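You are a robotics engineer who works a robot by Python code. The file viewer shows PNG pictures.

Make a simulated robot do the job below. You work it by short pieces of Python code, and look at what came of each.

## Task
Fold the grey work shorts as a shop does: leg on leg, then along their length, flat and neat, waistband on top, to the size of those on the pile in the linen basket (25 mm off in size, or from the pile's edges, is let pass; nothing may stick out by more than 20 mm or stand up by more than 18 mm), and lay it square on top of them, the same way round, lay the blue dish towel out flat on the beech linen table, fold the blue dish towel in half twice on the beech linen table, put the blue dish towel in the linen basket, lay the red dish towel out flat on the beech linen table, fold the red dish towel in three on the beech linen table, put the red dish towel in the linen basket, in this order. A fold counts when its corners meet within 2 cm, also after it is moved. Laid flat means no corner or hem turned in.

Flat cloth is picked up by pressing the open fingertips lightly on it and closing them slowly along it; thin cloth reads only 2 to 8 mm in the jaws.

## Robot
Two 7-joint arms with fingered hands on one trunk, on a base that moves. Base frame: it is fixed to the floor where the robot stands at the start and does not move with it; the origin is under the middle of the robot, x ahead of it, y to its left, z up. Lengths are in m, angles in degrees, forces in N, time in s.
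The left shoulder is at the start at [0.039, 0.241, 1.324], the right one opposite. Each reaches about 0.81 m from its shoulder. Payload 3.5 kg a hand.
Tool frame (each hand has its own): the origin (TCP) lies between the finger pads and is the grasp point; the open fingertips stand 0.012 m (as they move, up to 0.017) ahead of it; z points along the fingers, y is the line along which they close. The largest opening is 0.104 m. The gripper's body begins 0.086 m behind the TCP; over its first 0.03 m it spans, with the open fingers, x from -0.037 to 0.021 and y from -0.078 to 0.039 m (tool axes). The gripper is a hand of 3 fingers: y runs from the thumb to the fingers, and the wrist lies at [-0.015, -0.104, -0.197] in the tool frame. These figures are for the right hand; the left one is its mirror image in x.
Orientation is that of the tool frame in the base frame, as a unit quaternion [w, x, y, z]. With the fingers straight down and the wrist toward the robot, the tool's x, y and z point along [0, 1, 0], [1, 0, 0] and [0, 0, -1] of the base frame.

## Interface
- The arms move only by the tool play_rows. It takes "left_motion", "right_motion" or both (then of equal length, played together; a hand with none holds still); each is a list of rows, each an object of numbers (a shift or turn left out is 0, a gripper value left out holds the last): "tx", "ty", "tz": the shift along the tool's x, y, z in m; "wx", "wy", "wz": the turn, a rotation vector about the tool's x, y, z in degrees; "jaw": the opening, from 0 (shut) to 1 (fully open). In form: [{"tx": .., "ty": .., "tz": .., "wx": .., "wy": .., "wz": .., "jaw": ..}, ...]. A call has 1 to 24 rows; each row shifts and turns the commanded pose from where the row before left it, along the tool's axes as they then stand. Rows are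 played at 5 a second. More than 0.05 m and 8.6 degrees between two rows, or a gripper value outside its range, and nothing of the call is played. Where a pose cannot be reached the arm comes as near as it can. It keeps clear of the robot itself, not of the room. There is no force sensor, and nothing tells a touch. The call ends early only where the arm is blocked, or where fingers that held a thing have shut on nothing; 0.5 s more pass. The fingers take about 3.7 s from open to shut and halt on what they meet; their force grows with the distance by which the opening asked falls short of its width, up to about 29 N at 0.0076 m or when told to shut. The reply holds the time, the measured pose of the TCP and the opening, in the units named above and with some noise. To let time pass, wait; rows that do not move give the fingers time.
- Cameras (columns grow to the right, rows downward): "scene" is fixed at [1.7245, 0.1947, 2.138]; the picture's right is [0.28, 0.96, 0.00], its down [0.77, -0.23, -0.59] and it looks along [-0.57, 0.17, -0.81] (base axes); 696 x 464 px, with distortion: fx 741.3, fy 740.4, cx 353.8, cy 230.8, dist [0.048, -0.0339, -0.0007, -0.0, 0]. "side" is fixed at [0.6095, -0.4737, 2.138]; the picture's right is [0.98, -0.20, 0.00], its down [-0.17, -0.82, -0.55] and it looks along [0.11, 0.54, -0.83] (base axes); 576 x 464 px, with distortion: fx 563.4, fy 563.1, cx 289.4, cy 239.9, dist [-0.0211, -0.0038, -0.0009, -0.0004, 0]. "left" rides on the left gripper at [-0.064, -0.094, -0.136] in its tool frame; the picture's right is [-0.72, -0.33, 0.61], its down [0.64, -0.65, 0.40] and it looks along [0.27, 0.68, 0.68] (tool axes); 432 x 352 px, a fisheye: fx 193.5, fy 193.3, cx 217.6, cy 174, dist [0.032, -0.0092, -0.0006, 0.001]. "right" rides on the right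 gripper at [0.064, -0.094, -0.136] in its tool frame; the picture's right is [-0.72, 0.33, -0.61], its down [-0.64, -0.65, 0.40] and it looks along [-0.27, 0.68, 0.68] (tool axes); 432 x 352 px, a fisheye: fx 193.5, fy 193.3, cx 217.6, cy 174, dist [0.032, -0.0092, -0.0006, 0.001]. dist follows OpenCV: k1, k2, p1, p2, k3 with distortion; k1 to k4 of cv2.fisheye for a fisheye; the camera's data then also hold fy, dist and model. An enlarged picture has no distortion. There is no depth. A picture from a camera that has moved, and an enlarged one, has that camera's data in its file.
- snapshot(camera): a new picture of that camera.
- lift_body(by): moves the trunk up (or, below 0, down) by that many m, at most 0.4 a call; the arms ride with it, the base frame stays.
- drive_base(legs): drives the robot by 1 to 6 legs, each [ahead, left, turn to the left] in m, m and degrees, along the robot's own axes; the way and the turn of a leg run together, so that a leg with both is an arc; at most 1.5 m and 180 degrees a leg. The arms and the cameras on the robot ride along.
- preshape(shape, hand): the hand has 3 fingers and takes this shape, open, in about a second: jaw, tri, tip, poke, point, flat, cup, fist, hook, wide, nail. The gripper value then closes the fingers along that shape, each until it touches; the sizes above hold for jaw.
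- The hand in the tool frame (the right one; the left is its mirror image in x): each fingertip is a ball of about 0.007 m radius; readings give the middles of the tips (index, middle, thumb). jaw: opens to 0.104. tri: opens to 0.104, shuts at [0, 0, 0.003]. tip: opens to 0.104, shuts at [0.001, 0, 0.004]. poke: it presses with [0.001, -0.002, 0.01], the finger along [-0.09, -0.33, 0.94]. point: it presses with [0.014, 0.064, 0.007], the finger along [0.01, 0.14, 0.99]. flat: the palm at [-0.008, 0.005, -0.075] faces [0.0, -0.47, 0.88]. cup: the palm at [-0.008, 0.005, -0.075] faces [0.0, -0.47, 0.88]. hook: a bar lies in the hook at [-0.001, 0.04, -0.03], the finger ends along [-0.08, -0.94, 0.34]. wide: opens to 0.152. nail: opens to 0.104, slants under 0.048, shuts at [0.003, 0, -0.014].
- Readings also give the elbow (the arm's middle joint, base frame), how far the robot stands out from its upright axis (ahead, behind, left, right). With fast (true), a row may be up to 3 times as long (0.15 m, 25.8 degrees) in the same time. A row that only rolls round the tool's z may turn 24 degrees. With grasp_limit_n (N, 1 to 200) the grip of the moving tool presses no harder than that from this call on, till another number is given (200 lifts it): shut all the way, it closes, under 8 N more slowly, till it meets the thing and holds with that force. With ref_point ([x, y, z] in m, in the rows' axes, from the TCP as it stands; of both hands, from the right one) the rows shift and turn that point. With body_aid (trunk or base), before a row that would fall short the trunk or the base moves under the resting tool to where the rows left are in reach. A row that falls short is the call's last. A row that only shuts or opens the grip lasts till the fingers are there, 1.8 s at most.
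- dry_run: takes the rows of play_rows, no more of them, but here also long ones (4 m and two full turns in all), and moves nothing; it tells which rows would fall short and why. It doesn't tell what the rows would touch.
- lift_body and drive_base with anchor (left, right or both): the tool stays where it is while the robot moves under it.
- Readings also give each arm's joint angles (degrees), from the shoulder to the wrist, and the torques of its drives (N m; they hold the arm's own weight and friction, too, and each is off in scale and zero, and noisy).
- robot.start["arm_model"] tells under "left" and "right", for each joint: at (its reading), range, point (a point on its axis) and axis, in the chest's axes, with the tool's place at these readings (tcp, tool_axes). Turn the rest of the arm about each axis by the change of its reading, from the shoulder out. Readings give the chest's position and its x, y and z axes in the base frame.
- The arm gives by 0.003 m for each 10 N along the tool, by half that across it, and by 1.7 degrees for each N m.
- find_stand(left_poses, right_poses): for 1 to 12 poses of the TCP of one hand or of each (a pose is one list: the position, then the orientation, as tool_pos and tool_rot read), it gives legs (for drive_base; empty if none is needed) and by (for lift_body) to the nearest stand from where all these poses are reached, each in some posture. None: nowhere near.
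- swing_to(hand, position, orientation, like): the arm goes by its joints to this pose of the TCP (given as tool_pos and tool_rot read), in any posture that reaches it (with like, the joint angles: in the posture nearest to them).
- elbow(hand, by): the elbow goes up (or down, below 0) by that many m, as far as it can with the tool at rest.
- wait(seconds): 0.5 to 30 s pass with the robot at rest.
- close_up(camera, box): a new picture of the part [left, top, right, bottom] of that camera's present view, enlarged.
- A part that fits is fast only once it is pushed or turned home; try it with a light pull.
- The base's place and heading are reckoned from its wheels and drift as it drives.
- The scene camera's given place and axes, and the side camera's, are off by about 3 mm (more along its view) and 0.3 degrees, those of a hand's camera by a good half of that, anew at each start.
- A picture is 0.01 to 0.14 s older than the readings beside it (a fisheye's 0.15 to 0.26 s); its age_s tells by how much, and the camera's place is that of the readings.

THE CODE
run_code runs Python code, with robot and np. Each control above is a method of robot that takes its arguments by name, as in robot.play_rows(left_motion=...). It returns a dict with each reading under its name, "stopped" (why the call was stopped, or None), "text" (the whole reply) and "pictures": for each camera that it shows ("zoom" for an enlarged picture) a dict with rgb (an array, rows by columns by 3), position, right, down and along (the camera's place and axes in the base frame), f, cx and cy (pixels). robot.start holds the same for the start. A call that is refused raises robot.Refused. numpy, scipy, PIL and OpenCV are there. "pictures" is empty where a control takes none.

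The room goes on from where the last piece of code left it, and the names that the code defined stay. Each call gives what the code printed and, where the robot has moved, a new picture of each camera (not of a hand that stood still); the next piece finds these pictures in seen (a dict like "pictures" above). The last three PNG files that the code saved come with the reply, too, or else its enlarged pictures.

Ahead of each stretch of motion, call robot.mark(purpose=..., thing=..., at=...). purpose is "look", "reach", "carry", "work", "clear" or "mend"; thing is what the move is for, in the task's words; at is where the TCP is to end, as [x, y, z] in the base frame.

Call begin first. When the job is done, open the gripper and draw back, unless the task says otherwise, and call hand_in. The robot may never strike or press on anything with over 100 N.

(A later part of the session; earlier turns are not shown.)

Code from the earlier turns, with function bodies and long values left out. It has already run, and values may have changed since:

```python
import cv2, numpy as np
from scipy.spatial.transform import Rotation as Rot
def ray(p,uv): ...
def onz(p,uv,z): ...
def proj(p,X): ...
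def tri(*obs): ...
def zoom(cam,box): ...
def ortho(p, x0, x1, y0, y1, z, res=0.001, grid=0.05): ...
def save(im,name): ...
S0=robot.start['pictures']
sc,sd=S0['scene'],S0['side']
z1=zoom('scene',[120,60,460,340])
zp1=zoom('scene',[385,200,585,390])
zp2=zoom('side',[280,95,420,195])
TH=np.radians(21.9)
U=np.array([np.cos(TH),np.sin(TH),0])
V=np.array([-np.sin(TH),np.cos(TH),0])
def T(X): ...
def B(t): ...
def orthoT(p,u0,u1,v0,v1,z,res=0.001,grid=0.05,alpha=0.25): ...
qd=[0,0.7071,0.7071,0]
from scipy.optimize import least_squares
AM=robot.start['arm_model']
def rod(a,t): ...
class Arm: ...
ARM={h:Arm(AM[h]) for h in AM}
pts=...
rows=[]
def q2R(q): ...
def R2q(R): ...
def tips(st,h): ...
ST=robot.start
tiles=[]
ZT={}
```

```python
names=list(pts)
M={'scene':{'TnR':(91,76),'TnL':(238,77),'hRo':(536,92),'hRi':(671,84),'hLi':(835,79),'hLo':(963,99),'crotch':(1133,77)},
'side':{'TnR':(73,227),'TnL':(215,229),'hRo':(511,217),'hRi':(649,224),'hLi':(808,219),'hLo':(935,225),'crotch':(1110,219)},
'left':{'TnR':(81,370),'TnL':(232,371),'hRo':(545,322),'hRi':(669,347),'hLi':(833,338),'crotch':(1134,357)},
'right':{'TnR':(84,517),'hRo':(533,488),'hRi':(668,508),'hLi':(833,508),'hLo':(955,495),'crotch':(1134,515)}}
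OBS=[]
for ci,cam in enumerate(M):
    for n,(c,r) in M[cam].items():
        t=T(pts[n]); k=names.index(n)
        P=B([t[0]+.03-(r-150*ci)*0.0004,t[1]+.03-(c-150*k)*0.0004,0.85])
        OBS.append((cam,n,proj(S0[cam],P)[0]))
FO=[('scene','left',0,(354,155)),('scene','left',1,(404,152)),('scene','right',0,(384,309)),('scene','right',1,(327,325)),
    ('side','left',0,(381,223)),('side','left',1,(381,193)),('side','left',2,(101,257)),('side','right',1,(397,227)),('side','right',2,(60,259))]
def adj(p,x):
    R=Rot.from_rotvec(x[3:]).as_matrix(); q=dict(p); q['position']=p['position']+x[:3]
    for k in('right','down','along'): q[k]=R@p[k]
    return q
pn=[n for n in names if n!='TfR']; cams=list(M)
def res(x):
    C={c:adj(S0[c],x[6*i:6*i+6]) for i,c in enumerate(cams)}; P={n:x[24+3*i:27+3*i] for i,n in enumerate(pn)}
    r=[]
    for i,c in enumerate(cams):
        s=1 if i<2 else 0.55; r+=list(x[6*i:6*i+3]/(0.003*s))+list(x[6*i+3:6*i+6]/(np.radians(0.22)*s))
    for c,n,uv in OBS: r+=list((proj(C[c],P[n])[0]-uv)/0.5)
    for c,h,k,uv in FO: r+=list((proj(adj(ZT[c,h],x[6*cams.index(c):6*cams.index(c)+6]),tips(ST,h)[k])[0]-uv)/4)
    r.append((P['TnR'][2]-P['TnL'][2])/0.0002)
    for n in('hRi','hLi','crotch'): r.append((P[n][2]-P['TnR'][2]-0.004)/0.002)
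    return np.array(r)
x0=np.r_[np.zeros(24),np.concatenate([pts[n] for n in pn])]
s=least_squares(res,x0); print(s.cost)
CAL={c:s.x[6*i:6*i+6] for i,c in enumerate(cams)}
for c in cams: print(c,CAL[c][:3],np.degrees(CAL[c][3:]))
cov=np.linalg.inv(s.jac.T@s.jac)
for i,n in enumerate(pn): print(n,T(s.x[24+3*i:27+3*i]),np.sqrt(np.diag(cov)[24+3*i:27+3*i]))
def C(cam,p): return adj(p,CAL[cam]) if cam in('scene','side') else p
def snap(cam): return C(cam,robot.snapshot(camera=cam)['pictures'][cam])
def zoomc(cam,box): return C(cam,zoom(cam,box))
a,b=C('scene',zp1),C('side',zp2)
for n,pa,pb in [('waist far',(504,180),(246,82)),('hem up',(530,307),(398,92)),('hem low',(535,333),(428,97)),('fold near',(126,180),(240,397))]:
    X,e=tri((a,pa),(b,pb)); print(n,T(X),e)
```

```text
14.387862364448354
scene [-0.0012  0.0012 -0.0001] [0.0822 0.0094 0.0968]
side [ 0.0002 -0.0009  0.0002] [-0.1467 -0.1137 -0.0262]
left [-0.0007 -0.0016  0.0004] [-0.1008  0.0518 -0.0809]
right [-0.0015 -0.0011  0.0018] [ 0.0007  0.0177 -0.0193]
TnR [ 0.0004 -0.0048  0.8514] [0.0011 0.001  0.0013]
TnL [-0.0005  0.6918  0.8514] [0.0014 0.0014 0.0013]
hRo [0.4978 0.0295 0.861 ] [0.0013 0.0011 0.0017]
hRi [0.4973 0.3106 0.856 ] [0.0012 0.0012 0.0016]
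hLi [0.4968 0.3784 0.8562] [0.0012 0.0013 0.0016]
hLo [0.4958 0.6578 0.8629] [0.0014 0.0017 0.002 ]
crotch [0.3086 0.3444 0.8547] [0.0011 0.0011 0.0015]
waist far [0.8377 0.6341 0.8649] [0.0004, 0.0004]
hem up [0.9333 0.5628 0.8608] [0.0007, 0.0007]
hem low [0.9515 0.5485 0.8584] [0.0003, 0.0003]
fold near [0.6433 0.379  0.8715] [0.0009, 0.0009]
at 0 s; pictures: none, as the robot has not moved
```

```python
ZT0=0.851
scC=C('scene',sc); sdC=C('side',sd)
zs=C('scene',z1)
save(np.hstack([orthoT(zs,-0.02,0.66,-0.02,0.72,0.856,res=0.001),cv2.resize(orthoT(C('scene',zp1),0.60,1.0,0.32,0.72,0.866,res=0.4/680),(680,680))[:680]]),'a.png')
def Rt(psi,pitch=0,roll=0):
    # psi: direction of tool y in the table frame; pitch>0: fingers lean toward tool y; roll about tool y
    R0=np.array([[0,1,0],[1,0,0],[0,0,-1.]])
    return Rot.from_euler('z',TH+np.radians(psi)).as_matrix()@R0@Rot.from_euler('x',-pitch,degrees=True).as_matrix()@Rot.from_euler('y',roll,degrees=True).as_matrix()
CH0=np.array(ST['chest axes']).T
def chest(stand):
    u,v,hd,z=stand; Rz=Rot.from_euler('z',TH+np.radians(hd)).as_matrix()
    return B([u,v,z])+Rz@np.array([0.0188,0,0]),Rz@CH0
SEEDS=[np.radians(q) for q in ([30,30,-20,90,0,-40,0],[-2.9,55.8,20,140,53.7,-94.5,33.7],[94.6,11.8,-82.9,103.7,56.1,-96.8,87.6],[60,40,-60,60,60,-30,30],[60,40,-60,60,-60,30,90])]
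def reach(h,stand,t,R,q=None):
    c,Rc=chest(stand); p=Rc.T@(B(t)-c); Rr=Rc.T@R
    best=None
    for s_ in ([q] if q is not None else [])+SEEDS:
        qq,e=ARM[h].ik(p,Rr,s_)
        if best is None or e<best[1]: best=(qq,e)
        if e<1e-3: break
    return best
def wd(h,stand,t,R):
    c,Rc=chest(stand); sh=c+Rc@ARM[h].P[1]; w=B(t)+R@np.array([0.015 if h=='left' else -0.015,-0.104,-0.197]); return np.linalg.norm(w-sh)
A_=ARM['left']; print('upper',np.linalg.norm(A_.P[3]-A_.P[1]),'fore',np.linalg.norm(A_.P[5]-A_.P[3]))
for e in (2,10,20,30,45):
    q=A_.q0.copy(); q[3]=np.radians(e); x,R,Ps,As=A_.fk(q); print(e,np.linalg.norm(x+R@np.array([0.015,-0.104,-0.197])-Ps[1]),np.linalg.norm(Ps[5]-Ps[1]))
for hd in (-22,-35,-45,-55,-65):
  for v0 in (0.4,0.5,0.6,0.7,0.8):
    st=(-0.26,v0,hd,1.17)
    print(hd,v0,'start %.3f %.3f  end %.3f %.3f'%(wd('left',st,(0.46,0.06,.862),Rt(-90)),wd('right',st,(0.045,0.18,.862),Rt(-90)),wd('left',st,(0.46,0.63,.87),Rt(-90)),wd('right',st,(0.045,0.51,.87),Rt(-90))))
```

```text
upper 0.30301353105100765 fore 0.2798767228620487
2 0.5811946128195844 0.5809654489484427
10 0.5831084307338905 0.5828514944321437
20 0.5815121459721454 0.5812224127394525
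30 0.575497104681436 0.575176941042372
45 0.5582991583532679 0.557938302813077
-22 0.4 start 0.762 0.381  end 0.630 0.577
-22 0.5 start 0.824 0.362  end 0.618 0.502
-22 0.6 start 0.893 0.370  end 0.622 0.438
-22 0.7 start 0.968 0.403  end 0.642 0.390
-22 0.8 start 1.047 0.456  end 0.676 0.363
-35 0.4 start 0.707 0.424  end 0.596 0.596
-35 0.5 start 0.770 0.411  end 0.577 0.528
-35 0.6 start 0.839 0.422  end 0.576 0.471
-35 0.7 start 0.915 0.456  end 0.591 0.430
-35 0.8 start 0.994 0.507  end 0.623 0.410
-45 0.4 start 0.667 0.454  end 0.580 0.606
-45 0.5 start 0.728 0.447  end 0.555 0.543
-45 0.6 start 0.797 0.462  end 0.547 0.492
-45 0.7 start 0.873 0.497  end 0.558 0.458
-45 0.8 start 0.953 0.548  end 0.586 0.445
-55 0.4 start 0.629 0.481  end 0.573 0.611
-55 0.5 start 0.688 0.480  end 0.541 0.554
-55 0.6 start 0.756 0.500  end 0.526 0.510
-55 0.7 start 0.831 0.537  end 0.531 0.483
-55 0.8 start 0.910 0.590  end 0.553 0.476
-65 0.4 start 0.595 0.504  end 0.577 0.612
-65 0.5 start 0.652 0.510  end 0.538 0.561
-65 0.6 start 0.718 0.535  end 0.515 0.524
-65 0.7 start 0.791 0.576  end 0.512 0.505
-65 0.8 start 0.870 0.631  end 0.528 0.504
at 0 s; pictures: a.png
```

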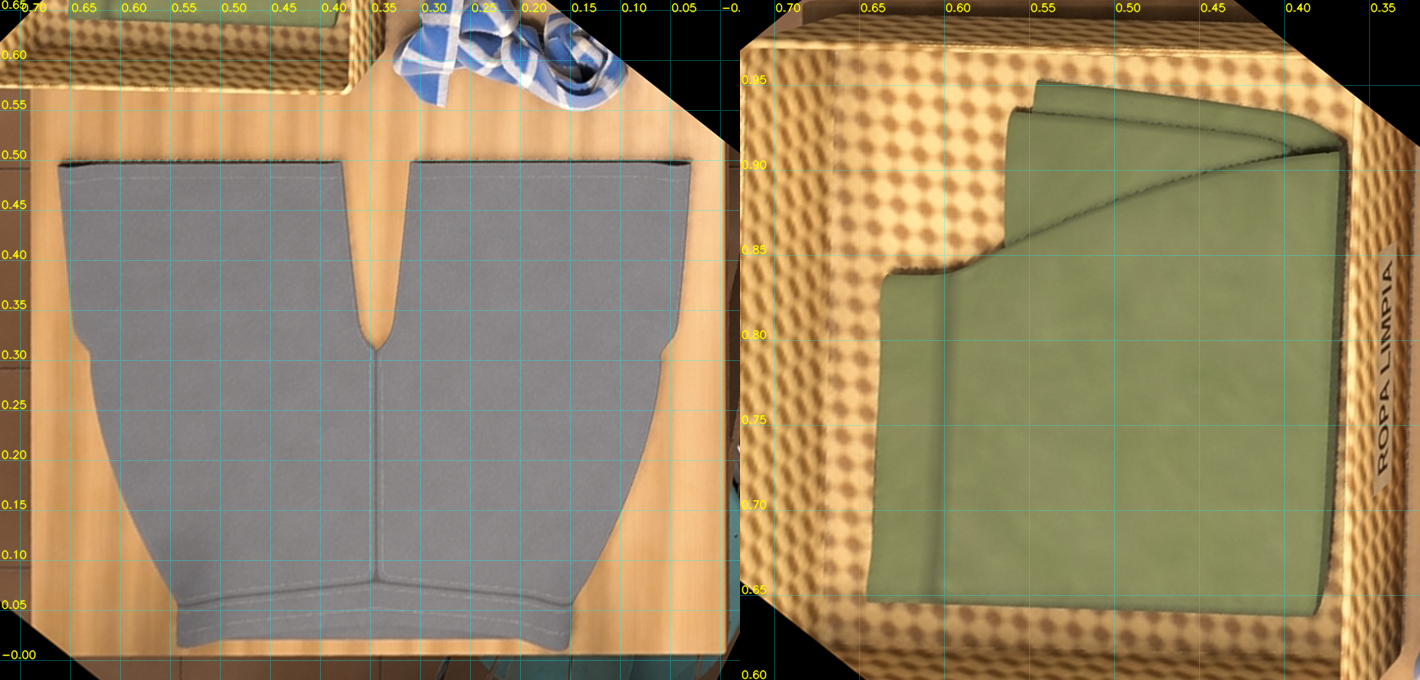

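```python
import time
def clear(h,q):
    x,R,Ps,As=ARM[h].fk(q); pts_=[Ps[3]+(Ps[5]-Ps[3])*s for s in np.linspace(0,1,5)]+[Ps[5]+(x-Ps[5])*s for s in (0.5,1)]
    return min(np.hypot(p[0]+0.0188,p[1]) for p in pts_)
def score(h,stand,t,R):
    if wd(h,stand,t,R)>0.572: return None
    c,Rc=chest(stand); p=Rc.T@(B(t)-c); Rr=Rc.T@R; best=None
    for s_ in SEEDS:
        q,e=ARM[h].ik(p,Rr,s_,it=40,margin=np.radians(5))
        if e<1e-3:
            cl=clear(h,q)
            if best is None or cl>best[0]: best=(cl,q)
            if cl>0.28: break
    return best
t0=time.time()
for name,hh,hw,hds in (('Lhem','left','right',(-35,-45,-55,-65)),('Rhem','right','left',(35,45,55,65))):
  for hd in hds:
    out=[]
    for v0 in np.arange(-0.3,0.9,0.1):
        st=(-0.255,v0,hd,1.17); s=''
        for ph,(ph_,pw_) in (('S',((0.46,0.06,.862),(0.045,0.18,.862))),('E',((0.46,0.63,.87),(0.045,0.51,.87)))):
            a=[psi for psi in (-90,90) if (lambda r:r and r[0]>0.26)(score(hh,st,ph_,Rt(psi)))]
            if not a: continue
            b=[psi for psi in (-90,90) if (lambda r:r and r[0]>0.26)(score(hw,st,pw_,Rt(psi)))]
            if b: s+=' %s%s%s'%(ph,a,b)
        if s: out.append('%.1f:%s'%(v0,s))
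    print(name,hd,out)
print(time.time()-t0)
```

```text
Lhem -35 ['0.5: E[90][90]', '0.6: E[-90][90]']
Lhem -45 ['0.5: E[-90, 90][90]', '0.6: E[-90, 90][90]', '0.7: E[-90][-90, 90]']
Lhem -55 ['0.6: E[-90, 90][90]', '0.7: E[-90, 90][90]', '0.8: E[-90][-90, 90]']
Lhem -65 []
Rhem 35 ['0.1: S[90][-90]', '0.2: S[-90][-90]']
Rhem 45 ['0.0: S[90][-90]', '0.1: S[-90, 90][-90]', '0.5: E[90][-90]']
Rhem 55 ['-0.1: S[90][-90, 90]', '0.0: S[-90, 90][-90]', '0.1: S[-90, 90][-90]', '0.4: E[90][-90]']
Rhem 65 ['-0.2: S[90][90]']
3.9810397624969482
at 0 s; pictures: none, as the robot has not moved
```

```python
from scipy.interpolate import PchipInterpolator
from scipy.spatial.transform import Slerp
HS=('left','right')
S={'st':robot.start,'DR':(np.eye(3),np.zeros(3)),'cmd':{},'jaw':{'left':1.0,'right':1.0}}
def upd(r):
    if 'left_tool_pos' in r: S['st']=r
    if r.get('stopped'): print('STOPPED:',r['stopped'])
    return r
def o2w(p,R=None):
    Rd,td=S['DR']; return (Rd@np.array(p)+td) if R is None else (Rd@np.array(p)+td,Rd@R)
def meas(h):
    p,R=o2w(S['st'][h+'_tool_pos'],q2R(S['st'][h+'_tool_rot'])); return T(p),R
def ang(R):
    R0=Rt(0); e=Rot.from_matrix(R0.T@R).as_euler('ZXY',degrees=True); return np.array([-e[0],-e[1],e[2]])
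def stand():
    x,y,hd=S['st']['robot x, y, heading']; Rd,td=S['DR']; t=T(o2w([x,y,0]))
    return np.array([t[0],t[1],hd+np.degrees(np.arctan2(Rd[1,0],Rd[0,0]))-np.degrees(TH),S['st']['chest position'][2]])
def show():
    st=S['st']; print('t',st['clock'],'stand',stand())
    for h in HS:
        t,R=meas(h); print(' ',h,t,np.round(ang(R),1),'w',st[h+'_width'],'elbow',T(o2w(st[h+'_elbow'])),'q',st[h+'_joint angles'])
def rel(p0,R0,p1,R1,jaw=None):
    d=R0.T@(B(p1)-B(p0)); w=np.degrees(Rot.from_matrix(R0.T@R1).as_rotvec())
    r=dict(tx=float(d[0]),ty=float(d[1]),tz=float(d[2]),wx=float(w[0]),wy=float(w[1]),wz=float(w[2]))
    if jaw is not None: r['jaw']=float(np.clip(jaw,0,1))
    return r
def remap(t,R,frm,to):
    # pose given for the robot at stand frm -> same pose relative to the robot at stand to
    a=np.radians(to[2]-frm[2]); Rz=Rot.from_euler('z',a).as_matrix()
    d=Rz@(np.array(t)-np.array([frm[0],frm[1],frm[3]]))
    return d+np.array([to[0],to[1],to[3]]),Rz@R
def dry(seqs,verbose=True):
    # seqs: hand -> list of (stand,t,R)
    now=stand(); kw={}
    for h,seq in seqs.items():
        p,R=meas(h); rows=[]
        for st,t,Rr in seq:
            t2,R2=remap(t,Rr,st,now) if st is not None else (np.array(t),Rr)
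            rows.append(rel(p,R,t2,R2)); p,R=t2,R2
        kw[h+'_motion']=rows
    r=robot.dry_run(**kw)
    if verbose: print(r['text'])
    return r
show()
def planA(S1,S2,rollE=20,pitE=15):
    dh=S2[2]-S1[2]
    Rr=[(S1,(0.455,0.068,0.92),Rt(90)),(S1,(0.455,0.068,0.86),Rt(90)),(S1,(0.455,0.089,0.86),Rt(90)),(S1,(0.455,0.21,1.02),Rt(90-dh/2,0,0)),(S2,(0.455,0.589,0.88),Rt(90,-pitE,rollE)),(S2,(0.44,0.65,0.90),Rt(90,-pitE,rollE))]
    Ll=[(S1,(0.045,0.185,0.92),Rt(-90)),(S1,(0.045,0.185,0.86),Rt(-90)),(S1,(0.045,0.206,0.86),Rt(-90)),(S1,(0.045,0.25,0.95),Rt(-90-dh/2)),(S2,(0.045,0.472,0.88),Rt(-90,pitE)),(S2,(0.045,0.54,0.90),Rt(-90,pitE))]
    print([round(wd('right',*a),3) for a in Rr],[round(wd('left',*a),3) for a in Ll])
    return {'left':Ll,'right':Rr}
print(Rt(90,0,20)[:,2]@U)
r=dry(planA((-0.255,0.09,45,1.17),(-0.255,0.28,52,1.17))); print(r.keys())
```

```text
t 0.0 stand [ -0.4321   0.2684 -21.7      1.3248]
  left [0.0153 0.4581 1.1138] [-21.9  -0.2  -0. ] w 0.1037 elbow [-0.2042  0.7081  1.16  ] q [-2.9, 55.8, 20.0, 143.8, 53.7, -94.5, 33.7]
  right [0.0012 0.1112 1.1734] [-21.9  -0.    0. ] w 0.1037 elbow [-0.2211 -0.114   1.336 ] q [94.6, 11.8, -82.9, 103.7, 56.1, -96.8, 87.6]
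-0.34202014332566866
[np.float64(0.53), np.float64(0.54), np.float64(0.541), np.float64(0.547), np.float64(0.693), np.float64(0.714)] [np.float64(0.461), np.float64(0.471), np.float64(0.472), np.float64(0.469), np.float64(0.523), np.float64(0.544)]
left hand would fall short: row 1 (row 1: joint 4 at its end (1 is at the shoulder); short by 0.483 m and 132.0 degrees; the last pose is in reach with the trunk moved by -0.1 m; with body_aid the robot looks for a place from which the rows are in reach)
right hand would fall short: row 5, 6 (row 5: the arm is stretched; short by 0.126 m and 19.0 degrees; no clear posture reaches the last pose from here; it does with the base 0.2 m ahead and 0.0 to the left; with body_aid the robot looks for a place from which the rows are in reach)
left fingertips at the last pose, as now bent (base frame): [[0.343, -0.103, 1.067], [0.353, -0.117, 1.066], [0.436, -0.038, 1.038]]
right fingertips at the last pose, as now bent (base frame): [[0.762, -0.276, 1.039], [0.771, -0.288, 1.032], [0.676, -0.35, 1.068]]
dict_keys(['stopped', 'text', 'left hand would fall short', 'right hand would fall short', 'left fingertips at the last pose, as now bent (base frame)', 'right fingertips at the last pose, as now bent (base frame)', 'pictures'])
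at 0 s; pictures: scene, side
```

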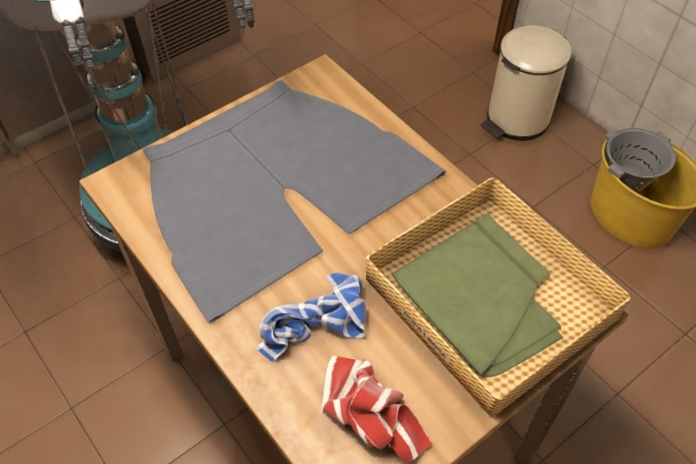

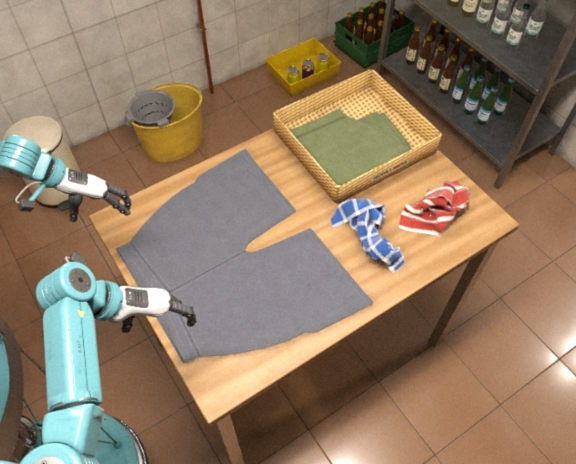

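```python
def planA(S1,S2,rollE=-20,pitE=10,psiL=-90):
    dh=S2[2]-S1[2]
    Rr=[(S1,(0.30,0.15,0.98),Rt(70)),(S1,(0.455,0.068,0.92),Rt(90)),(S1,(0.455,0.068,0.86),Rt(90)),(S1,(0.455,0.089,0.86),Rt(90)),(S1,(0.455,0.21,1.02),Rt(90-dh/2,0,0)),(S2,(0.455,0.589,0.88),Rt(90,-pitE,rollE)),(S2,(0.44,0.63,0.90),Rt(90,0,rollE))]
    Ll=[(S1,(-0.03,0.46,0.95),Rt(-10)),(S1,(0.045,0.185,0.92),Rt(psiL)),(S1,(0.045,0.185,0.86),Rt(psiL)),(S1,(0.045,0.206,0.86),Rt(psiL)),(S1,(0.045,0.25,0.95),Rt(psiL-dh/2)),(S2,(0.045,0.472,0.88),Rt(-90,pitE)),(S2,(0.045,0.54,0.90),Rt(-90,pitE))]
    print([float(round(wd('right',*a),3)) for a in Rr],[float(round(wd('left',*a),3)) for a in Ll])
    return {'left':Ll,'right':Rr}
for S1,S2 in (((-0.255,0.09,45,1.17),(-0.255,0.29,52,1.17)),((-0.255,0.12,42,1.15),(-0.255,0.29,54,1.15))):
    r=dry(planA(S1,S2))
for i in range(4):
    r=robot.snapshot(camera='right'); print({k:r[k] for k in r if k in('right_tool_pos','right_tool_rot','right_joint torques','clock')})
```

```text
[0.351, 0.53, 0.54, 0.541, 0.547, 0.569, 0.561] [0.338, 0.461, 0.471, 0.472, 0.469, 0.513, 0.532]
every row is in reach
left fingertips at the last pose, as now bent (base frame): [[0.335, -0.11, 1.062], [0.344, -0.124, 1.061], [0.429, -0.043, 1.043]]
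right fingertips at the last pose, as now bent (base frame): [[0.741, -0.294, 1.05], [0.752, -0.307, 1.055], [0.652, -0.371, 1.053]]
[0.354, 0.536, 0.543, 0.543, 0.546, 0.559, 0.551] [0.307, 0.45, 0.458, 0.457, 0.459, 0.517, 0.537]
every row is in reach
left fingertips at the last pose, as now bent (base frame): [[0.33, -0.122, 1.082], [0.34, -0.136, 1.081], [0.427, -0.058, 1.063]]
right fingertips at the last pose, as now bent (base frame): [[0.73, -0.32, 1.07], [0.741, -0.333, 1.075], [0.639, -0.393, 1.073]]
{}
{}
{}
{}
at 0 s; pictures: scene, side
```

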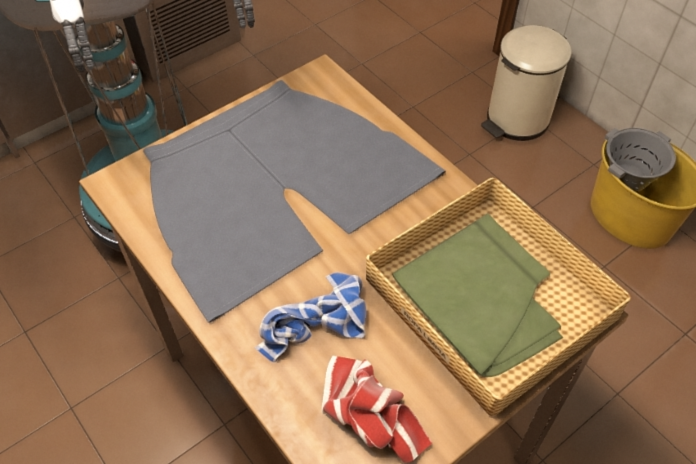

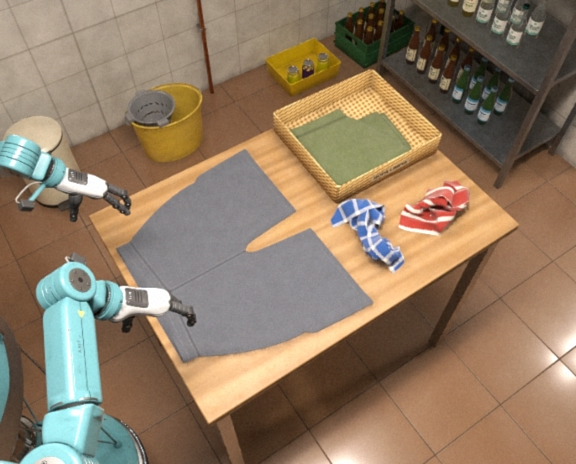

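```python
def leg(frm,to):
    th=np.radians(to[2]-frm[2]); a=np.radians(frm[2]); d=np.array(to[:2])-np.array(frm[:2])
    d=np.array([[np.cos(a),np.sin(a)],[-np.sin(a),np.cos(a)]])@d
    if abs(th)>1e-4: d=np.linalg.solve(np.array([[np.sin(th),-(1-np.cos(th))],[1-np.cos(th),np.sin(th)]])/th,d)
    return [float(d[0]),float(d[1]),float(np.degrees(th))]
def legpath(frm,lg,n=10):
    out=[]
    for s in np.linspace(0,1,n):
        th=np.radians(lg[2])*s; d=np.array(lg[:2])*s
        if abs(th)>1e-6: d=np.array([[np.sin(th),-(1-np.cos(th))],[1-np.cos(th),np.sin(th)]])/th@d
        a=np.radians(frm[2]); out.append(np.r_[np.array(frm[:2])+np.array([[np.cos(a),-np.sin(a)],[np.sin(a),np.cos(a)]])@d,frm[2]+lg[2]*s])
    return np.array(out)
def drive(*tos,**kw):
    cur=stand(); legs=[]
    for to in tos: legs.append(leg(cur,to)); cur=to
    r=upd(robot.drive_base(legs=legs,**kw)); S['cmd']={}; return r
def lift(z,**kw):
    r=upd(robot.lift_body(by=float(z-stand()[3]),**kw)); S['cmd']={}; return r
def mark(purpose,thing,t): robot.mark(purpose=purpose,thing=thing,at=[round(float(x),3) for x in B(t)])
S1=(-0.26,0.11,43,1.16)
print(legpath(stand(),leg(stand(),S1),6))
mark('reach','grey work shorts',(0.455,0.068,0.86))
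r=drive(S1); print(r['text'][:300]); show()
```

```text
[[ -0.4321   0.2684 -21.7   ]
 [ -0.414    0.2226  -8.76  ]
 [ -0.3862   0.182    4.18  ]
 [ -0.3499   0.1486  17.12  ]
 [ -0.3072   0.1242  30.06  ]
 [ -0.26     0.11    43.    ]]
clock: 3.1
left_tool_pos: [0.069, 0.3751, 1.114]
left_tool_rot: [0.0, 0.234, 0.972, -0.001]
left_width: 0.1037
left_shape: jaw
left_fingertips: [[-0.0062, 0.058, 0.0031], [0.0107, 0.0589, 0.0044], [-0.0002, -0.0587, 0.0018]]
left_joint angles: [-2.9, 55.8, 20.1, 143.8, 53.7, -94.5, 33.7]
left_joint 
t 3.1 stand [-0.2683  0.1003 40.9     1.3248]
  left [-0.2304  0.5894  1.114 ] [41.  -0.1 -0. ] w 0.1037 elbow [-0.5541  0.5081  1.16  ] q [-2.9, 55.8, 20.1, 143.8, 53.7, -94.5, 33.7]
  right [0.0721 0.4191 1.1734] [41.  -0.1 -0. ] w 0.1037 elbow [0.171  0.1186 1.336 ] q [94.6, 11.8, -82.9, 103.6, 56.1, -96.8, 87.6]
at 3 s; pictures: scene, right, left, side
```

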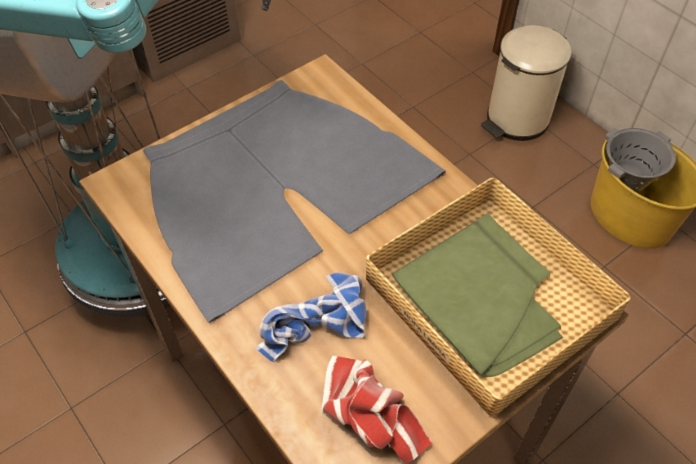

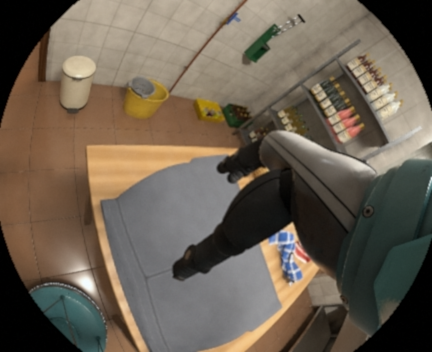

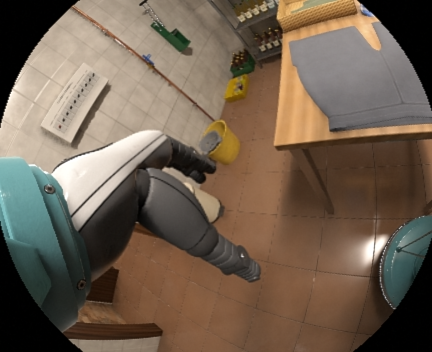

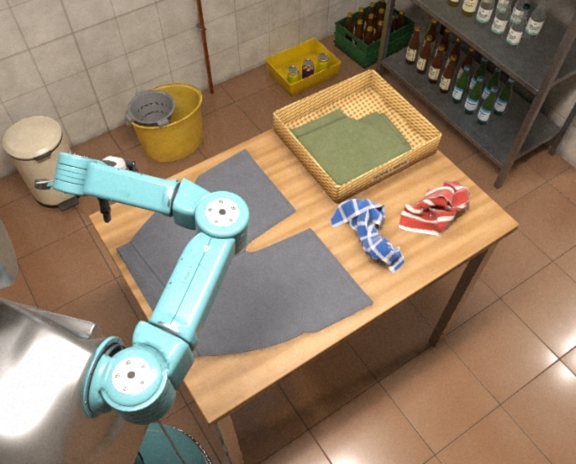

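```python
def edge_obs(p,edges,rng=0.03,step=0.02):
    g=cv2.GaussianBlur(p['rgb'].astype(np.float32),(0,0),0.6); H,W=g.shape[:2]; out=[]
    offs=np.arange(-rng,rng+1e-9,0.0005)
    for (ax,val,lo,hi,sgn) in edges:
        for s_ in np.arange(lo+0.015,hi-0.01,step):
            t=np.zeros((len(offs),3)); t[:,ax]=val+sgn*offs; t[:,1-ax]=s_; t[:,2]=ZT0
            P=B(t); 
            if ((P-p['position'])@p['along']).min()<0.03: continue
            uv=proj(p,P).astype(np.float32)
            if uv.min()<3 or uv[:,0].max()>W-4 or uv[:,1].max()>H-4: continue
            c=cv2.remap(g,uv[:,0][None],uv[:,1][None],cv2.INTER_LINEAR)[0]
            nrm=uv[-1]-uv[0]; t2=t[len(offs)//2].copy(); t2[1-ax]+=0.005; tg=proj(p,B(t2))[0]-uv[len(offs)//2]; tg/=np.linalg.norm(tg)
            ppm=abs(nrm[0]*tg[1]-nrm[1]*tg[0])/(2*rng)
            k=max(2,int(1.5/ppm/0.0005))
            if 2*k+3>len(offs)//2: continue
            d=c[2*k:,0]-c[:-2*k,0]
            wood=(c[2*k:,0]>150)&(c[2*k:,0]-c[2*k:,2]>55)&(c[2*k:,1]>0.62*c[2*k:,0])&(c[2*k:,1]<0.9*c[2*k:,0])
            outs=(c[:-2*k,0]>c[:-2*k,2]*1.25)&(c[:-2*k,0]>35)
            d=d*wood*outs; i=int(np.argmax(d))
            if d[i]<30 or i==0 or i==len(d)-1: continue
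            out.append((ax,val,t[i+k].copy(),ppm))
    return out
EDG=[(0,0.0,-0.005,0.692,1),(0,0.995,-0.005,0.33,-1),(1,-0.005,0,0.995,1),(1,0.692,0,0.55,-1)]
for nm,p in (('scene',scC),('side',sdC),('l',C('left',S0['left'])),('r',S0['right'])):
    ob=edge_obs(p,EDG)
    print(nm,[(e[1],len(x:=[o[2][o[0]] for o in ob if o[0]==e[0] and o[1]==e[1]]),np.round(np.median(x),4) if x else None) for e in EDG])
def W(p):
    Rd,td=S['DR']; q=dict(p); q['position']=Rd@p['position']+td
    for k in('right','down','along'): q[k]=Rd@p[k]
    return q
def drift(pics,apply=True,rng=0.03):
    ob=[]
    for p in pics: ob+=edge_obs(W(p),EDG,rng=rng)
    c=stand()[:2]
    def f(x):
        R=np.array([[np.cos(x[2]),-np.sin(x[2])],[np.sin(x[2]),np.cos(x[2])]])
        return np.array([((R@(o[2][:2]-c)+c+x[:2])[o[0]]-o[1])/np.hypot(0.6/o[3],0.001) for o in ob]+list(x/np.array([0.02,0.02,0.03])))
    s=least_squares(f,np.zeros(3),loss='soft_l1',x_scale=0.01); s=least_squares(f,s.x,loss='cauchy',x_scale=0.01); x=s.x
    print('drift',x[:2],np.degrees(x[2]),'n',len(ob),'inl',[(e[1],int(sum(1 for o,r_ in zip(ob,s.fun) if o[0]==e[0] and o[1]==e[1] and abs(r_)<1.5))) for e in EDG])
    if apply: shiftDR(x)
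    return x
def shiftDR(x,c=None):
    c=stand()[:2] if c is None else c
    Rz=Rot.from_euler('z',x[2]).as_matrix(); cb=B([c[0],c[1],0]); Rd,td=S['DR']
    S['DR']=(Rz@Rd,Rz@(td-cb)+cb+x[0]*U+x[1]*V)
    for h in list(S['cmd']):
        t,R=S['cmd'][h]; S['cmd'][h]=(T(Rz@(B(t)-cb)+cb+x[0]*U+x[1]*V),Rz@R)
x=drift([seen['left'],seen['right']],apply=False)
```

```text
scene [(0.0, 33, np.float64(-0.0005)), (0.995, 3, np.float64(0.9955)), (-0.005, 39, np.float64(-0.0035)), (0.692, 27, np.float64(0.693))]
side [(0.0, 29, np.float64(0.0005)), (0.995, 16, np.float64(0.996)), (-0.005, 49, np.float64(-0.003)), (0.692, 26, np.float64(0.6935))]
l [(0.0, 34, np.float64(0.0015)), (0.995, 0, None), (-0.005, 49, np.float64(0.001)), (0.692, 15, np.float64(0.695))]
r [(0.0, 20, np.float64(0.0015)), (0.995, 0, None), (-0.005, 49, np.float64(-0.0005)), (0.692, 2, np.float64(0.6812))]
drift [-0.0053  0.0035] 0.4120974453534582 n 126 inl [(0.0, 37), (0.995, 0), (-0.005, 26), (0.692, 54)]
at 3 s; pictures: none, as the robot has not moved
```

```python
EDG=[(0,0.0,-0.003,0.6935,1),(0,0.9955,-0.003,0.33,-1),(1,-0.003,0,0.995,1),(1,0.6935,0,0.55,-1)]
x=drift([seen['left'],seen['right']])
from scipy.interpolate import CubicSpline
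def cur(h): return S['cmd'].get(h) or meas(h)
def sample(h,wps,n,ts=None,ease=0.6,lin=False):
    p0,R0=cur(h); P=[np.array(p0)]; Rs=[R0]; J=[S['jaw'][h]]
    for w in wps:
        P.append(np.array(w[0],float)); Rs.append(w[1] if len(w)>1 and w[1] is not None else Rs[-1]); J.append(w[2] if len(w)>2 and w[2] is not None else J[-1])
    P=np.array(P)
    if ts is None:
        d=[max(np.linalg.norm(P[i+1]-P[i])/0.05,np.degrees(Rot.from_matrix(Rs[i].T@Rs[i+1]).magnitude())/8.6,1e-3) for i in range(len(P)-1)]
        ts=np.cumsum(d)
    ts=np.r_[0,np.array(ts,float)]; ts/=ts[-1]
    x=np.arange(1,n+1)/n; s=(1-ease)*x+ease*(x-np.sin(2*np.pi*x)/(2*np.pi)*0.5)
    s=np.clip(s,0,1)
    pos=np.stack([np.interp(s,ts,P[:,k]) for k in range(3)],1) if lin or len(P)<3 else PchipInterpolator(ts,P)(s)
    rot=Slerp(ts,Rot.from_matrix(np.array(Rs)))(s).as_matrix()
    return list(zip(pos,rot,np.interp(s,ts,J)))
def torows(h,seq):
    p,R=cur(h); rows=[]; j0=S['jaw'][h]; chg=any(abs(s[2]-j0)>1e-6 for s in seq)
    for t,Rr,j in seq: rows.append(rel(p,R,t,Rr,j if chg else None)); p,R=t,Rr
    return rows
def okrows(rows,vmax,wmax=8.5): return all(np.linalg.norm([r['tx'],r['ty'],r['tz']])<=vmax and np.linalg.norm([r['wx'],r['wy'],r['wz']])<=wmax for r in rows)
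def playseq(seqs,test=False,**kw):
    n=len(next(iter(seqs.values())))
    if test:
        idx=sorted(set(np.linspace(0,n-1,min(n,24)).round().astype(int)))
        r=robot.dry_run(**{h+'_motion':[{k:v for k,v in row.items() if k!='jaw'} for row in torows(h,[s[i] for i in idx])] for h,s in seqs.items()})
        ok='every row is in reach' in r['text']
        print('dry:',n,'rows', 'ok' if ok else r['text']); return ok
    for a in range(0,n,24):
        r=upd(robot.play_rows(**{h+'_motion':torows(h,s[a:a+24]) for h,s in seqs.items()},**kw))
        bad=bool(r.get('stopped')) or 'short' in r['text']
        for h,s in seqs.items():
            t,R,j=s[min(a+24,n)-1]; S['cmd'][h]=(t,R); S['jaw'][h]=float(j)
        if bad:
            print(r['text']); S['cmd']={}; break
    return r
def go(left=None,right=None,ts=None,n=None,vmax=0.048,test=False,check=True,ease=0.6,lin=False,**kw):
    wp={h:w for h,w in (('left',left),('right',right)) if w}
    for m in ([n] if n else range(1,73)):
        seqs={h:sample(h,w,m,ts,ease,lin) for h,w in wp.items()}
        if all(okrows(torows(h,s),vmax) for h,s in seqs.items()): break
    else: raise Exception('too few rows')
    if test or check:
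        ok=playseq(seqs,test=True)
        if test: return ok
        if not ok: raise Exception('out of reach')
    return playseq(seqs,**kw)
JW=lambda w: w/0.1037
lift(1.16); show()
go(left=[((-0.04,0.47,0.95),Rt(-8),JW(0.08)),((0.043,0.24,0.93),Rt(-78),JW(0.05)),((0.043,0.186,0.895),Rt(-90),JW(0.045))],
   right=[((0.27,0.28,0.99),Rt(60),JW(0.08)),((0.43,0.10,0.94),Rt(85),JW(0.05)),((0.455,0.068,0.895),Rt(90),JW(0.045))],ts=[0.36,0.86,1])
show(); print(S['st']['left_fingertips'],S['st']['right_fingertips'],S['st']['left_joint torques'],S['st']['right_joint torques'])
```

```text
drift [-0.0054  0.005 ] 0.41336348336806833 n 126 inl [(0.0, 36), (0.9955, 0), (-0.003, 27), (0.6935, 54)]
t 5.6 stand [-0.2741  0.1053 41.3134  1.1596]
  left [-0.229   0.605   0.9152] [41.4 -6.3  0. ] w 0.1037 elbow [-0.5491  0.5284  0.999 ] q [-4.0, 57.0, 20.9, 144.1, 54.2, -93.3, 34.6]
  right [0.0631 0.4265 1.0094] [41.3  0.1  0.2] w 0.1037 elbow [0.179  0.1666 1.0949] q [85.9, 7.5, -67.3, 112.0, 43.5, -115.2, 83.0]
dry: 22 rows ok
t 10.6 stand [-0.2741  0.1054 41.3134  1.1601]
  left [0.0427 0.1865 0.8953] [-89.8   0.1  -0.2] w 0.0449 elbow [-0.1355  0.4817  1.026 ] q [72.3, -4.2, -75.9, 94.5, 86.5, -77.6, -39.0]
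  right [0.4555 0.0689 0.8963] [90.1 -0.2 -0.2] w 0.0449 elbow [ 0.2158 -0.152   1.109 ] q [70.1, 70.8, -59.4, 62.2, 113.9, -70.3, -66.1]
[[-0.0056, 0.0302, 0.004], [0.0115, 0.03, 0.004], [-0.0009, -0.0303, 0.0024]] [[0.0059, 0.0288, 0.0045], [-0.0114, 0.0296, 0.0048], [-0.0004, -0.0297, 0.0034]] [9.09, -2.88, 5.66, 3.11, 0.34, 0.37, 0.12] [11.24, 5.39, 5.89, 0.72, 0.31, 0.31, 0.14]
at 11 s; pictures: scene, right, left, side
```

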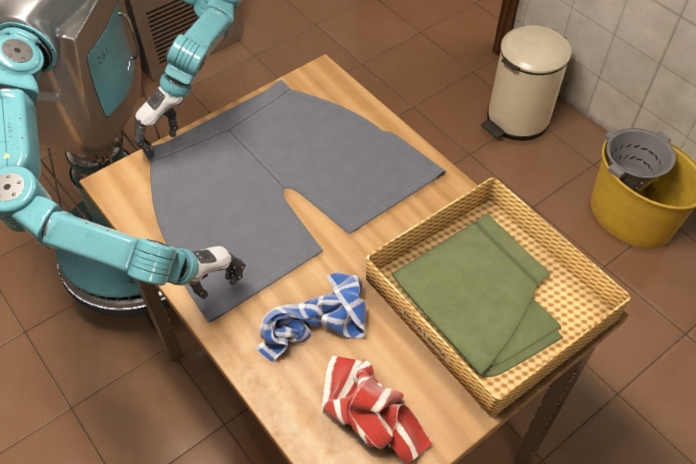

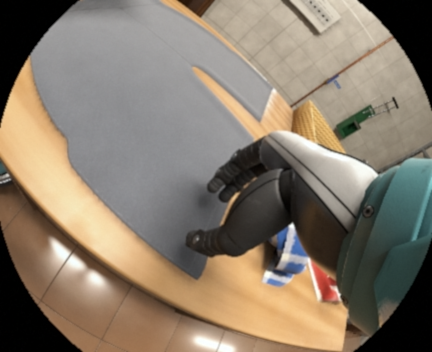

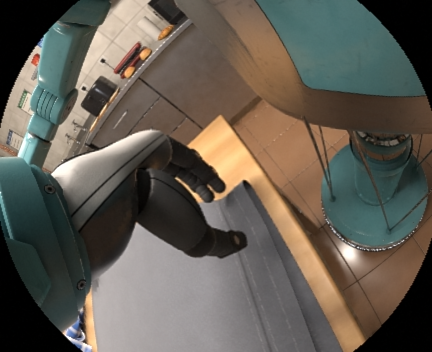

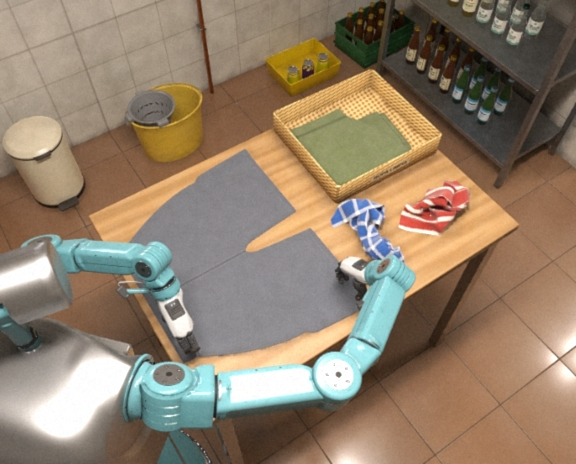

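```python
def wtips(h): return np.array([o2w(p) for p in tips(S['st'],h)])
def look(cam,t,half=55,marks=True,hands=HS,extra=None):
    p=C(cam,S0[cam]); c=proj(p,B(t))[0]; Wd,H=p['rgb'].shape[1::-1]; hh=int(half*H/Wd)
    x0=int(np.clip(c[0]-half,0,Wd-2*half)); y0=int(np.clip(c[1]-hh,0,H-2*hh))
    z=zoomc(cam,[x0,y0,x0+2*half,y0+2*hh]); S['z'+cam]=z
    return draw(z,hands if marks else (),extra)
def draw(z,hands=HS,extra=None):
    im=np.ascontiguousarray(z['rgb']).copy()
    for h in hands:
        for X in wtips(h):
            uv=proj(z,X)[0]; r=0.007*z['f']/np.linalg.norm(X-z['position'])
            if np.abs(uv).max()>5000: continue
            cv2.circle(im,(int(uv[0]),int(uv[1])),int(r),(0,255,0),1)
            g=proj(z,[X[0],X[1],ZT0+0.005])[0]; cv2.drawMarker(im,(int(g[0]),int(g[1])),(255,0,255),cv2.MARKER_CROSS,7,1)
    if extra is not None:
        for g in proj(z,B(np.array(extra,float))): cv2.drawMarker(im,(int(g[0]),int(g[1])),(255,255,0),cv2.MARKER_CROSS,9,1)
    return im
def tile(ims,cols=2):
    Hh=max(i.shape[0] for i in ims); Ww=max(i.shape[1] for i in ims); rows=-(-len(ims)//cols)
    out=np.zeros((rows*Hh,cols*Ww,3),np.uint8)
    for k,i in enumerate(ims): out[k//cols*Hh:k//cols*Hh+i.shape[0],k%cols*Ww:k%cols*Ww+i.shape[1]]=i
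    return out
def hand(h,box=None):
    if box is None: box=[150,130,300,280] if h=='left' else [132,130,282,280]
    z=W(zoom(h,box)); S['z'+h]=z; return draw(z,(h,))
save(tile([look('scene',meas('left')[0]),look('scene',meas('right')[0]),hand('left'),hand('right')]),'a.png')
```

```text
at 11 s; pictures: a.png
```

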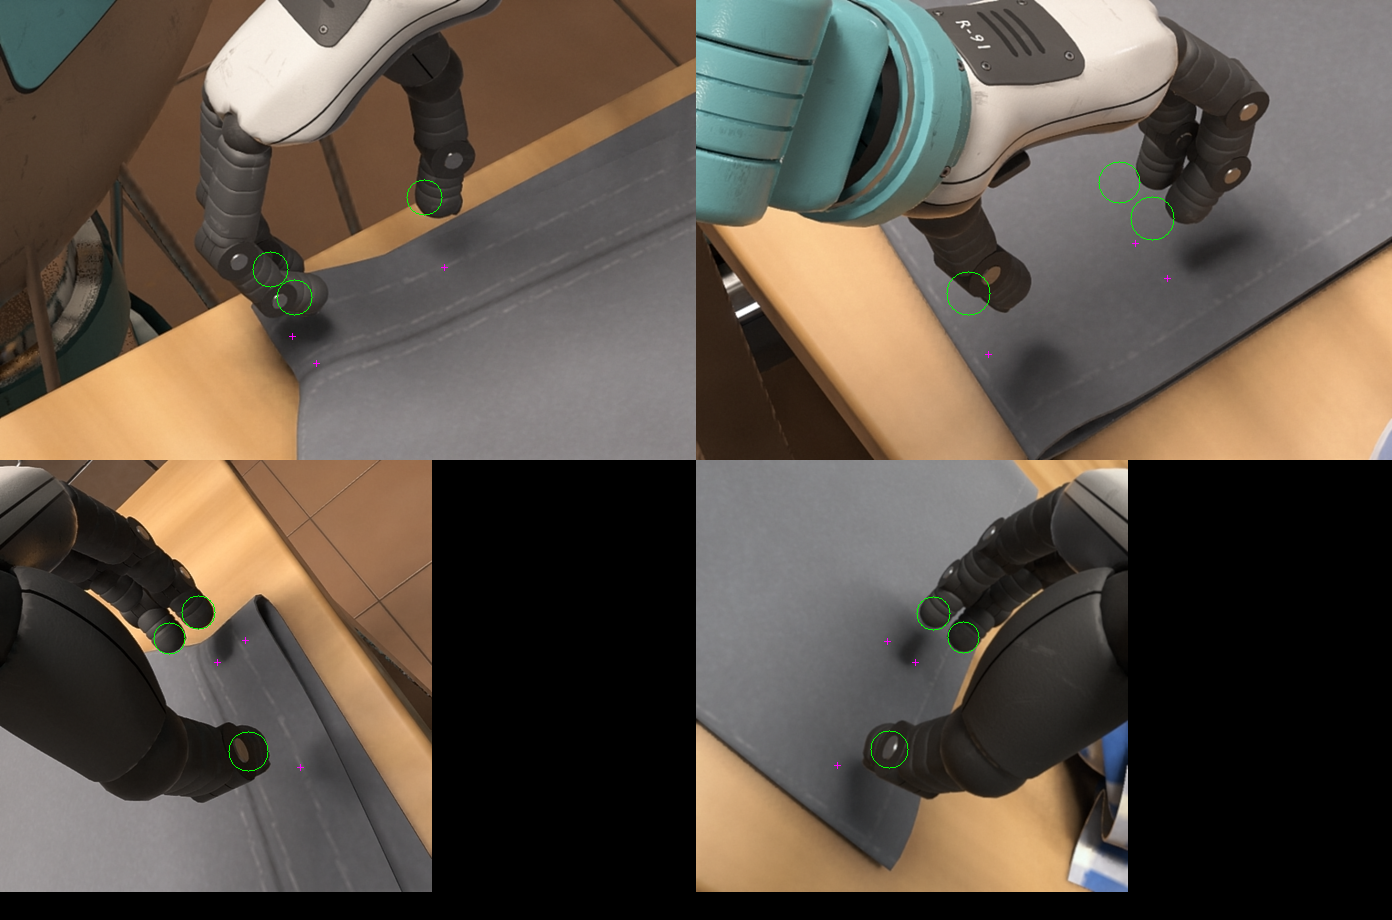

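```python
def hsnap(h): return robot.snapshot(camera=h)['pictures'][h]
pl,pr=hsnap('left'),hsnap('right')
x=drift([pl,pr],apply=False); x=drift([pl],apply=False); x=drift([pr],apply=False)
x=drift([pl,pr])
show()
save(tile([look('scene',meas('left')[0]),look('scene',meas('right')[0]),look('side',meas('left')[0],48),look('side',meas('right')[0],48)]),'a.png')
save(np.hstack([orthoT(W(pl),-0.05,0.6,-0.05,0.5,0.855),orthoT(W(pr),-0.05,0.6,-0.05,0.5,0.855)]),'b.png')
```

```text
drift [0.0023 0.0008] 0.7164353830179883 n 35 inl [(0.0, 16), (0.9955, 0), (-0.003, 19), (0.6935, 0)]
drift [0.0024 0.0008] 0.7977509403622248 n 20 inl [(0.0, 16), (0.9955, 0), (-0.003, 4), (0.6935, 0)]
drift [0.     0.0008] 0.7151103227440396 n 15 inl [(0.0, 0), (0.9955, 0), (-0.003, 15), (0.6935, 0)]
drift [0.0023 0.0008] 0.7164353830179883 n 35 inl [(0.0, 16), (0.9955, 0), (-0.003, 19), (0.6935, 0)]
t 10.6 stand [-0.2717  0.1062 42.0298  1.1601]
  left [0.044  0.1913 0.8953] [-89.1   0.1  -0.2] w 0.0449 elbow [-0.1379  0.4842  1.026 ] q [72.3, -4.2, -75.9, 94.5, 86.5, -77.6, -39.0]
  right [0.4582 0.0789 0.8963] [90.8 -0.2 -0.2] w 0.0449 elbow [ 0.2213 -0.1451  1.109 ] q [70.1, 70.8, -59.4, 62.2, 113.9, -70.3, -66.1]
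at 11 s; pictures: a.png, b.png
```

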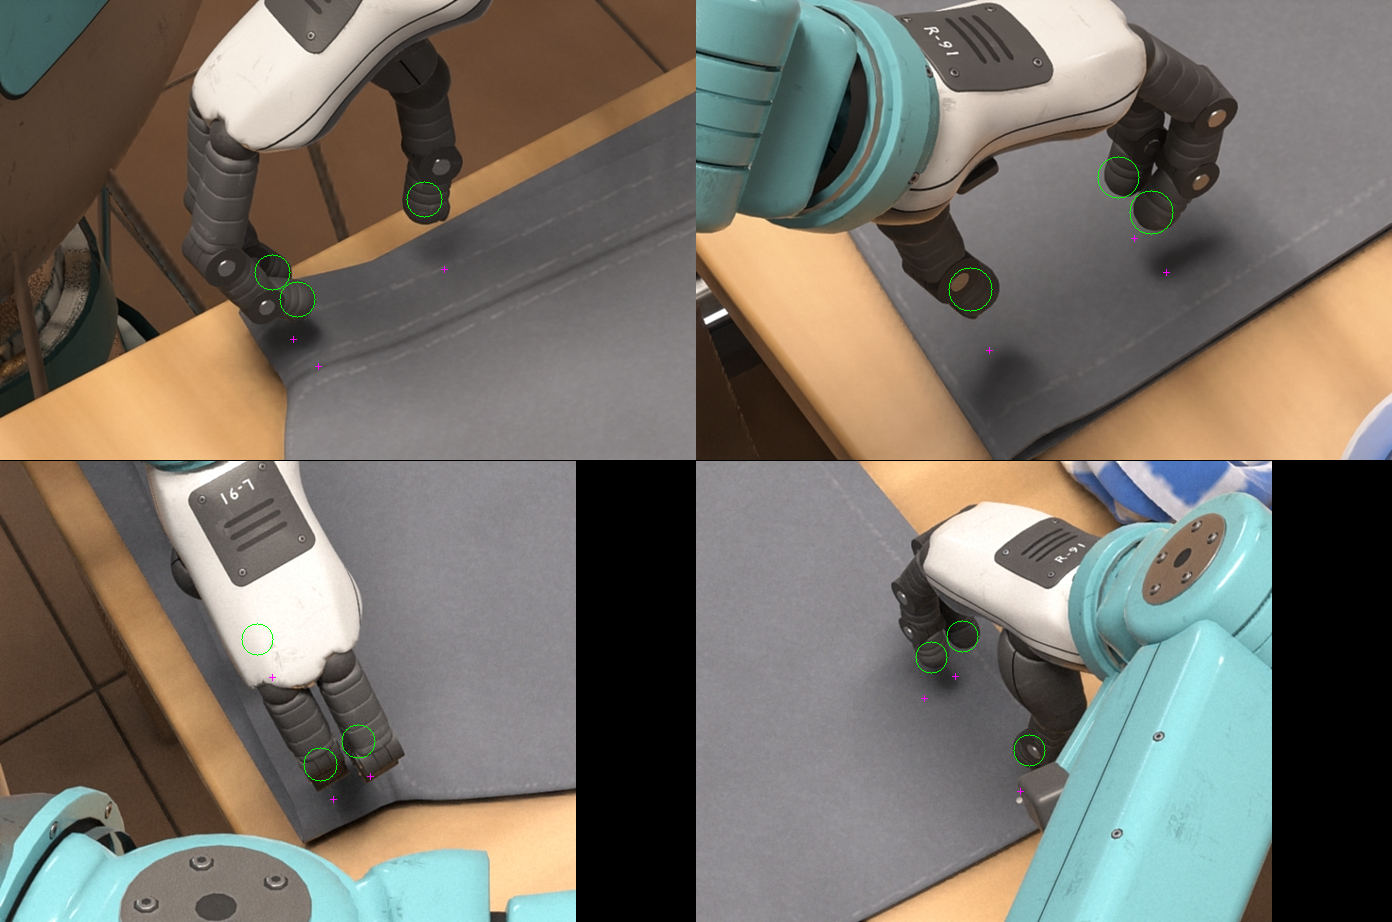

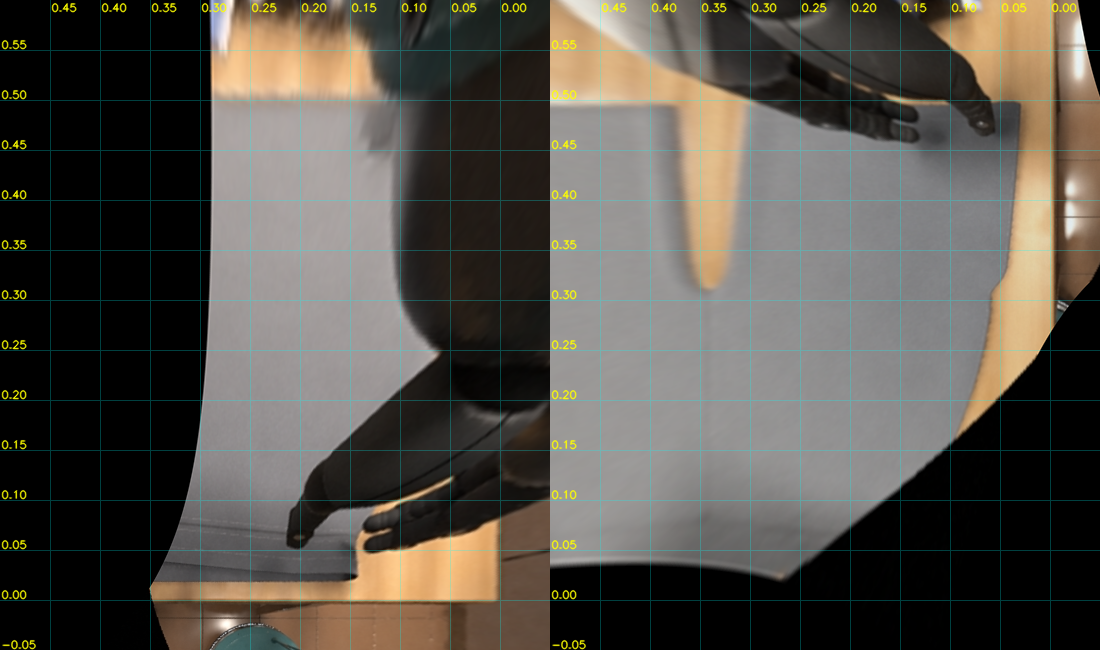

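```python
tq0={h:np.array(S['st'][h+'_joint torques']) for h in HS}
def force(h,tq_ref):
    st=S['st']; q=np.radians(st[h+'_joint angles']); x,R,Ps,As=ARM[h].fk(q); J=np.cross(As,x-Ps)
    F=np.linalg.lstsq(J,-(np.array(st[h+'_joint torques'])-tq_ref),rcond=None)[0]
    return np.array(st['chest axes']).T@F
go(left=[((0.046,0.185,0.876),Rt(-90,1.3)),((0.046,0.185,0.864),Rt(-90,1.3))],right=[((0.455,0.070,0.876),Rt(90,1.3)),((0.455,0.070,0.864),Rt(90,1.3))],ts=[0.5,1],n=5)
show(); print([force(h,tq0[h]) for h in HS]); print(S['st']['left_fingertips'],S['st']['right_fingertips'])
save(tile([look('scene',meas('left')[0]),look('scene',meas('right')[0]),hand('left'),hand('right')]),'a.png')
```

```text
dry: 5 rows ok
t 12.8 stand [-0.2717  0.1062 42.0298  1.1601]
  left [0.0456 0.1851 0.8646] [-90.1   1.4  -0.1] w 0.0456 elbow [-0.1363  0.4911  1.039 ] q [76.0, -3.2, -85.0, 91.7, 92.0, -67.5, -43.5]
  right [0.4569 0.0708 0.8653] [90.2  0.6 -0.1] w 0.0449 elbow [ 0.218  -0.1481  1.1   ] q [65.4, 70.8, -59.5, 60.8, 117.0, -66.6, -70.2]
[array([-1.4376,  0.1028,  1.9227]), array([-0.5924,  0.0353,  0.2903])]
[[-0.0056, 0.0302, 0.004], [0.0115, 0.03, 0.004], [-0.0009, -0.0303, 0.0024]] [[0.0059, 0.0288, 0.0045], [-0.0114, 0.0296, 0.0048], [-0.0004, -0.0297, 0.0034]]
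at 13 s; pictures: scene, right, left, side, a.png
```

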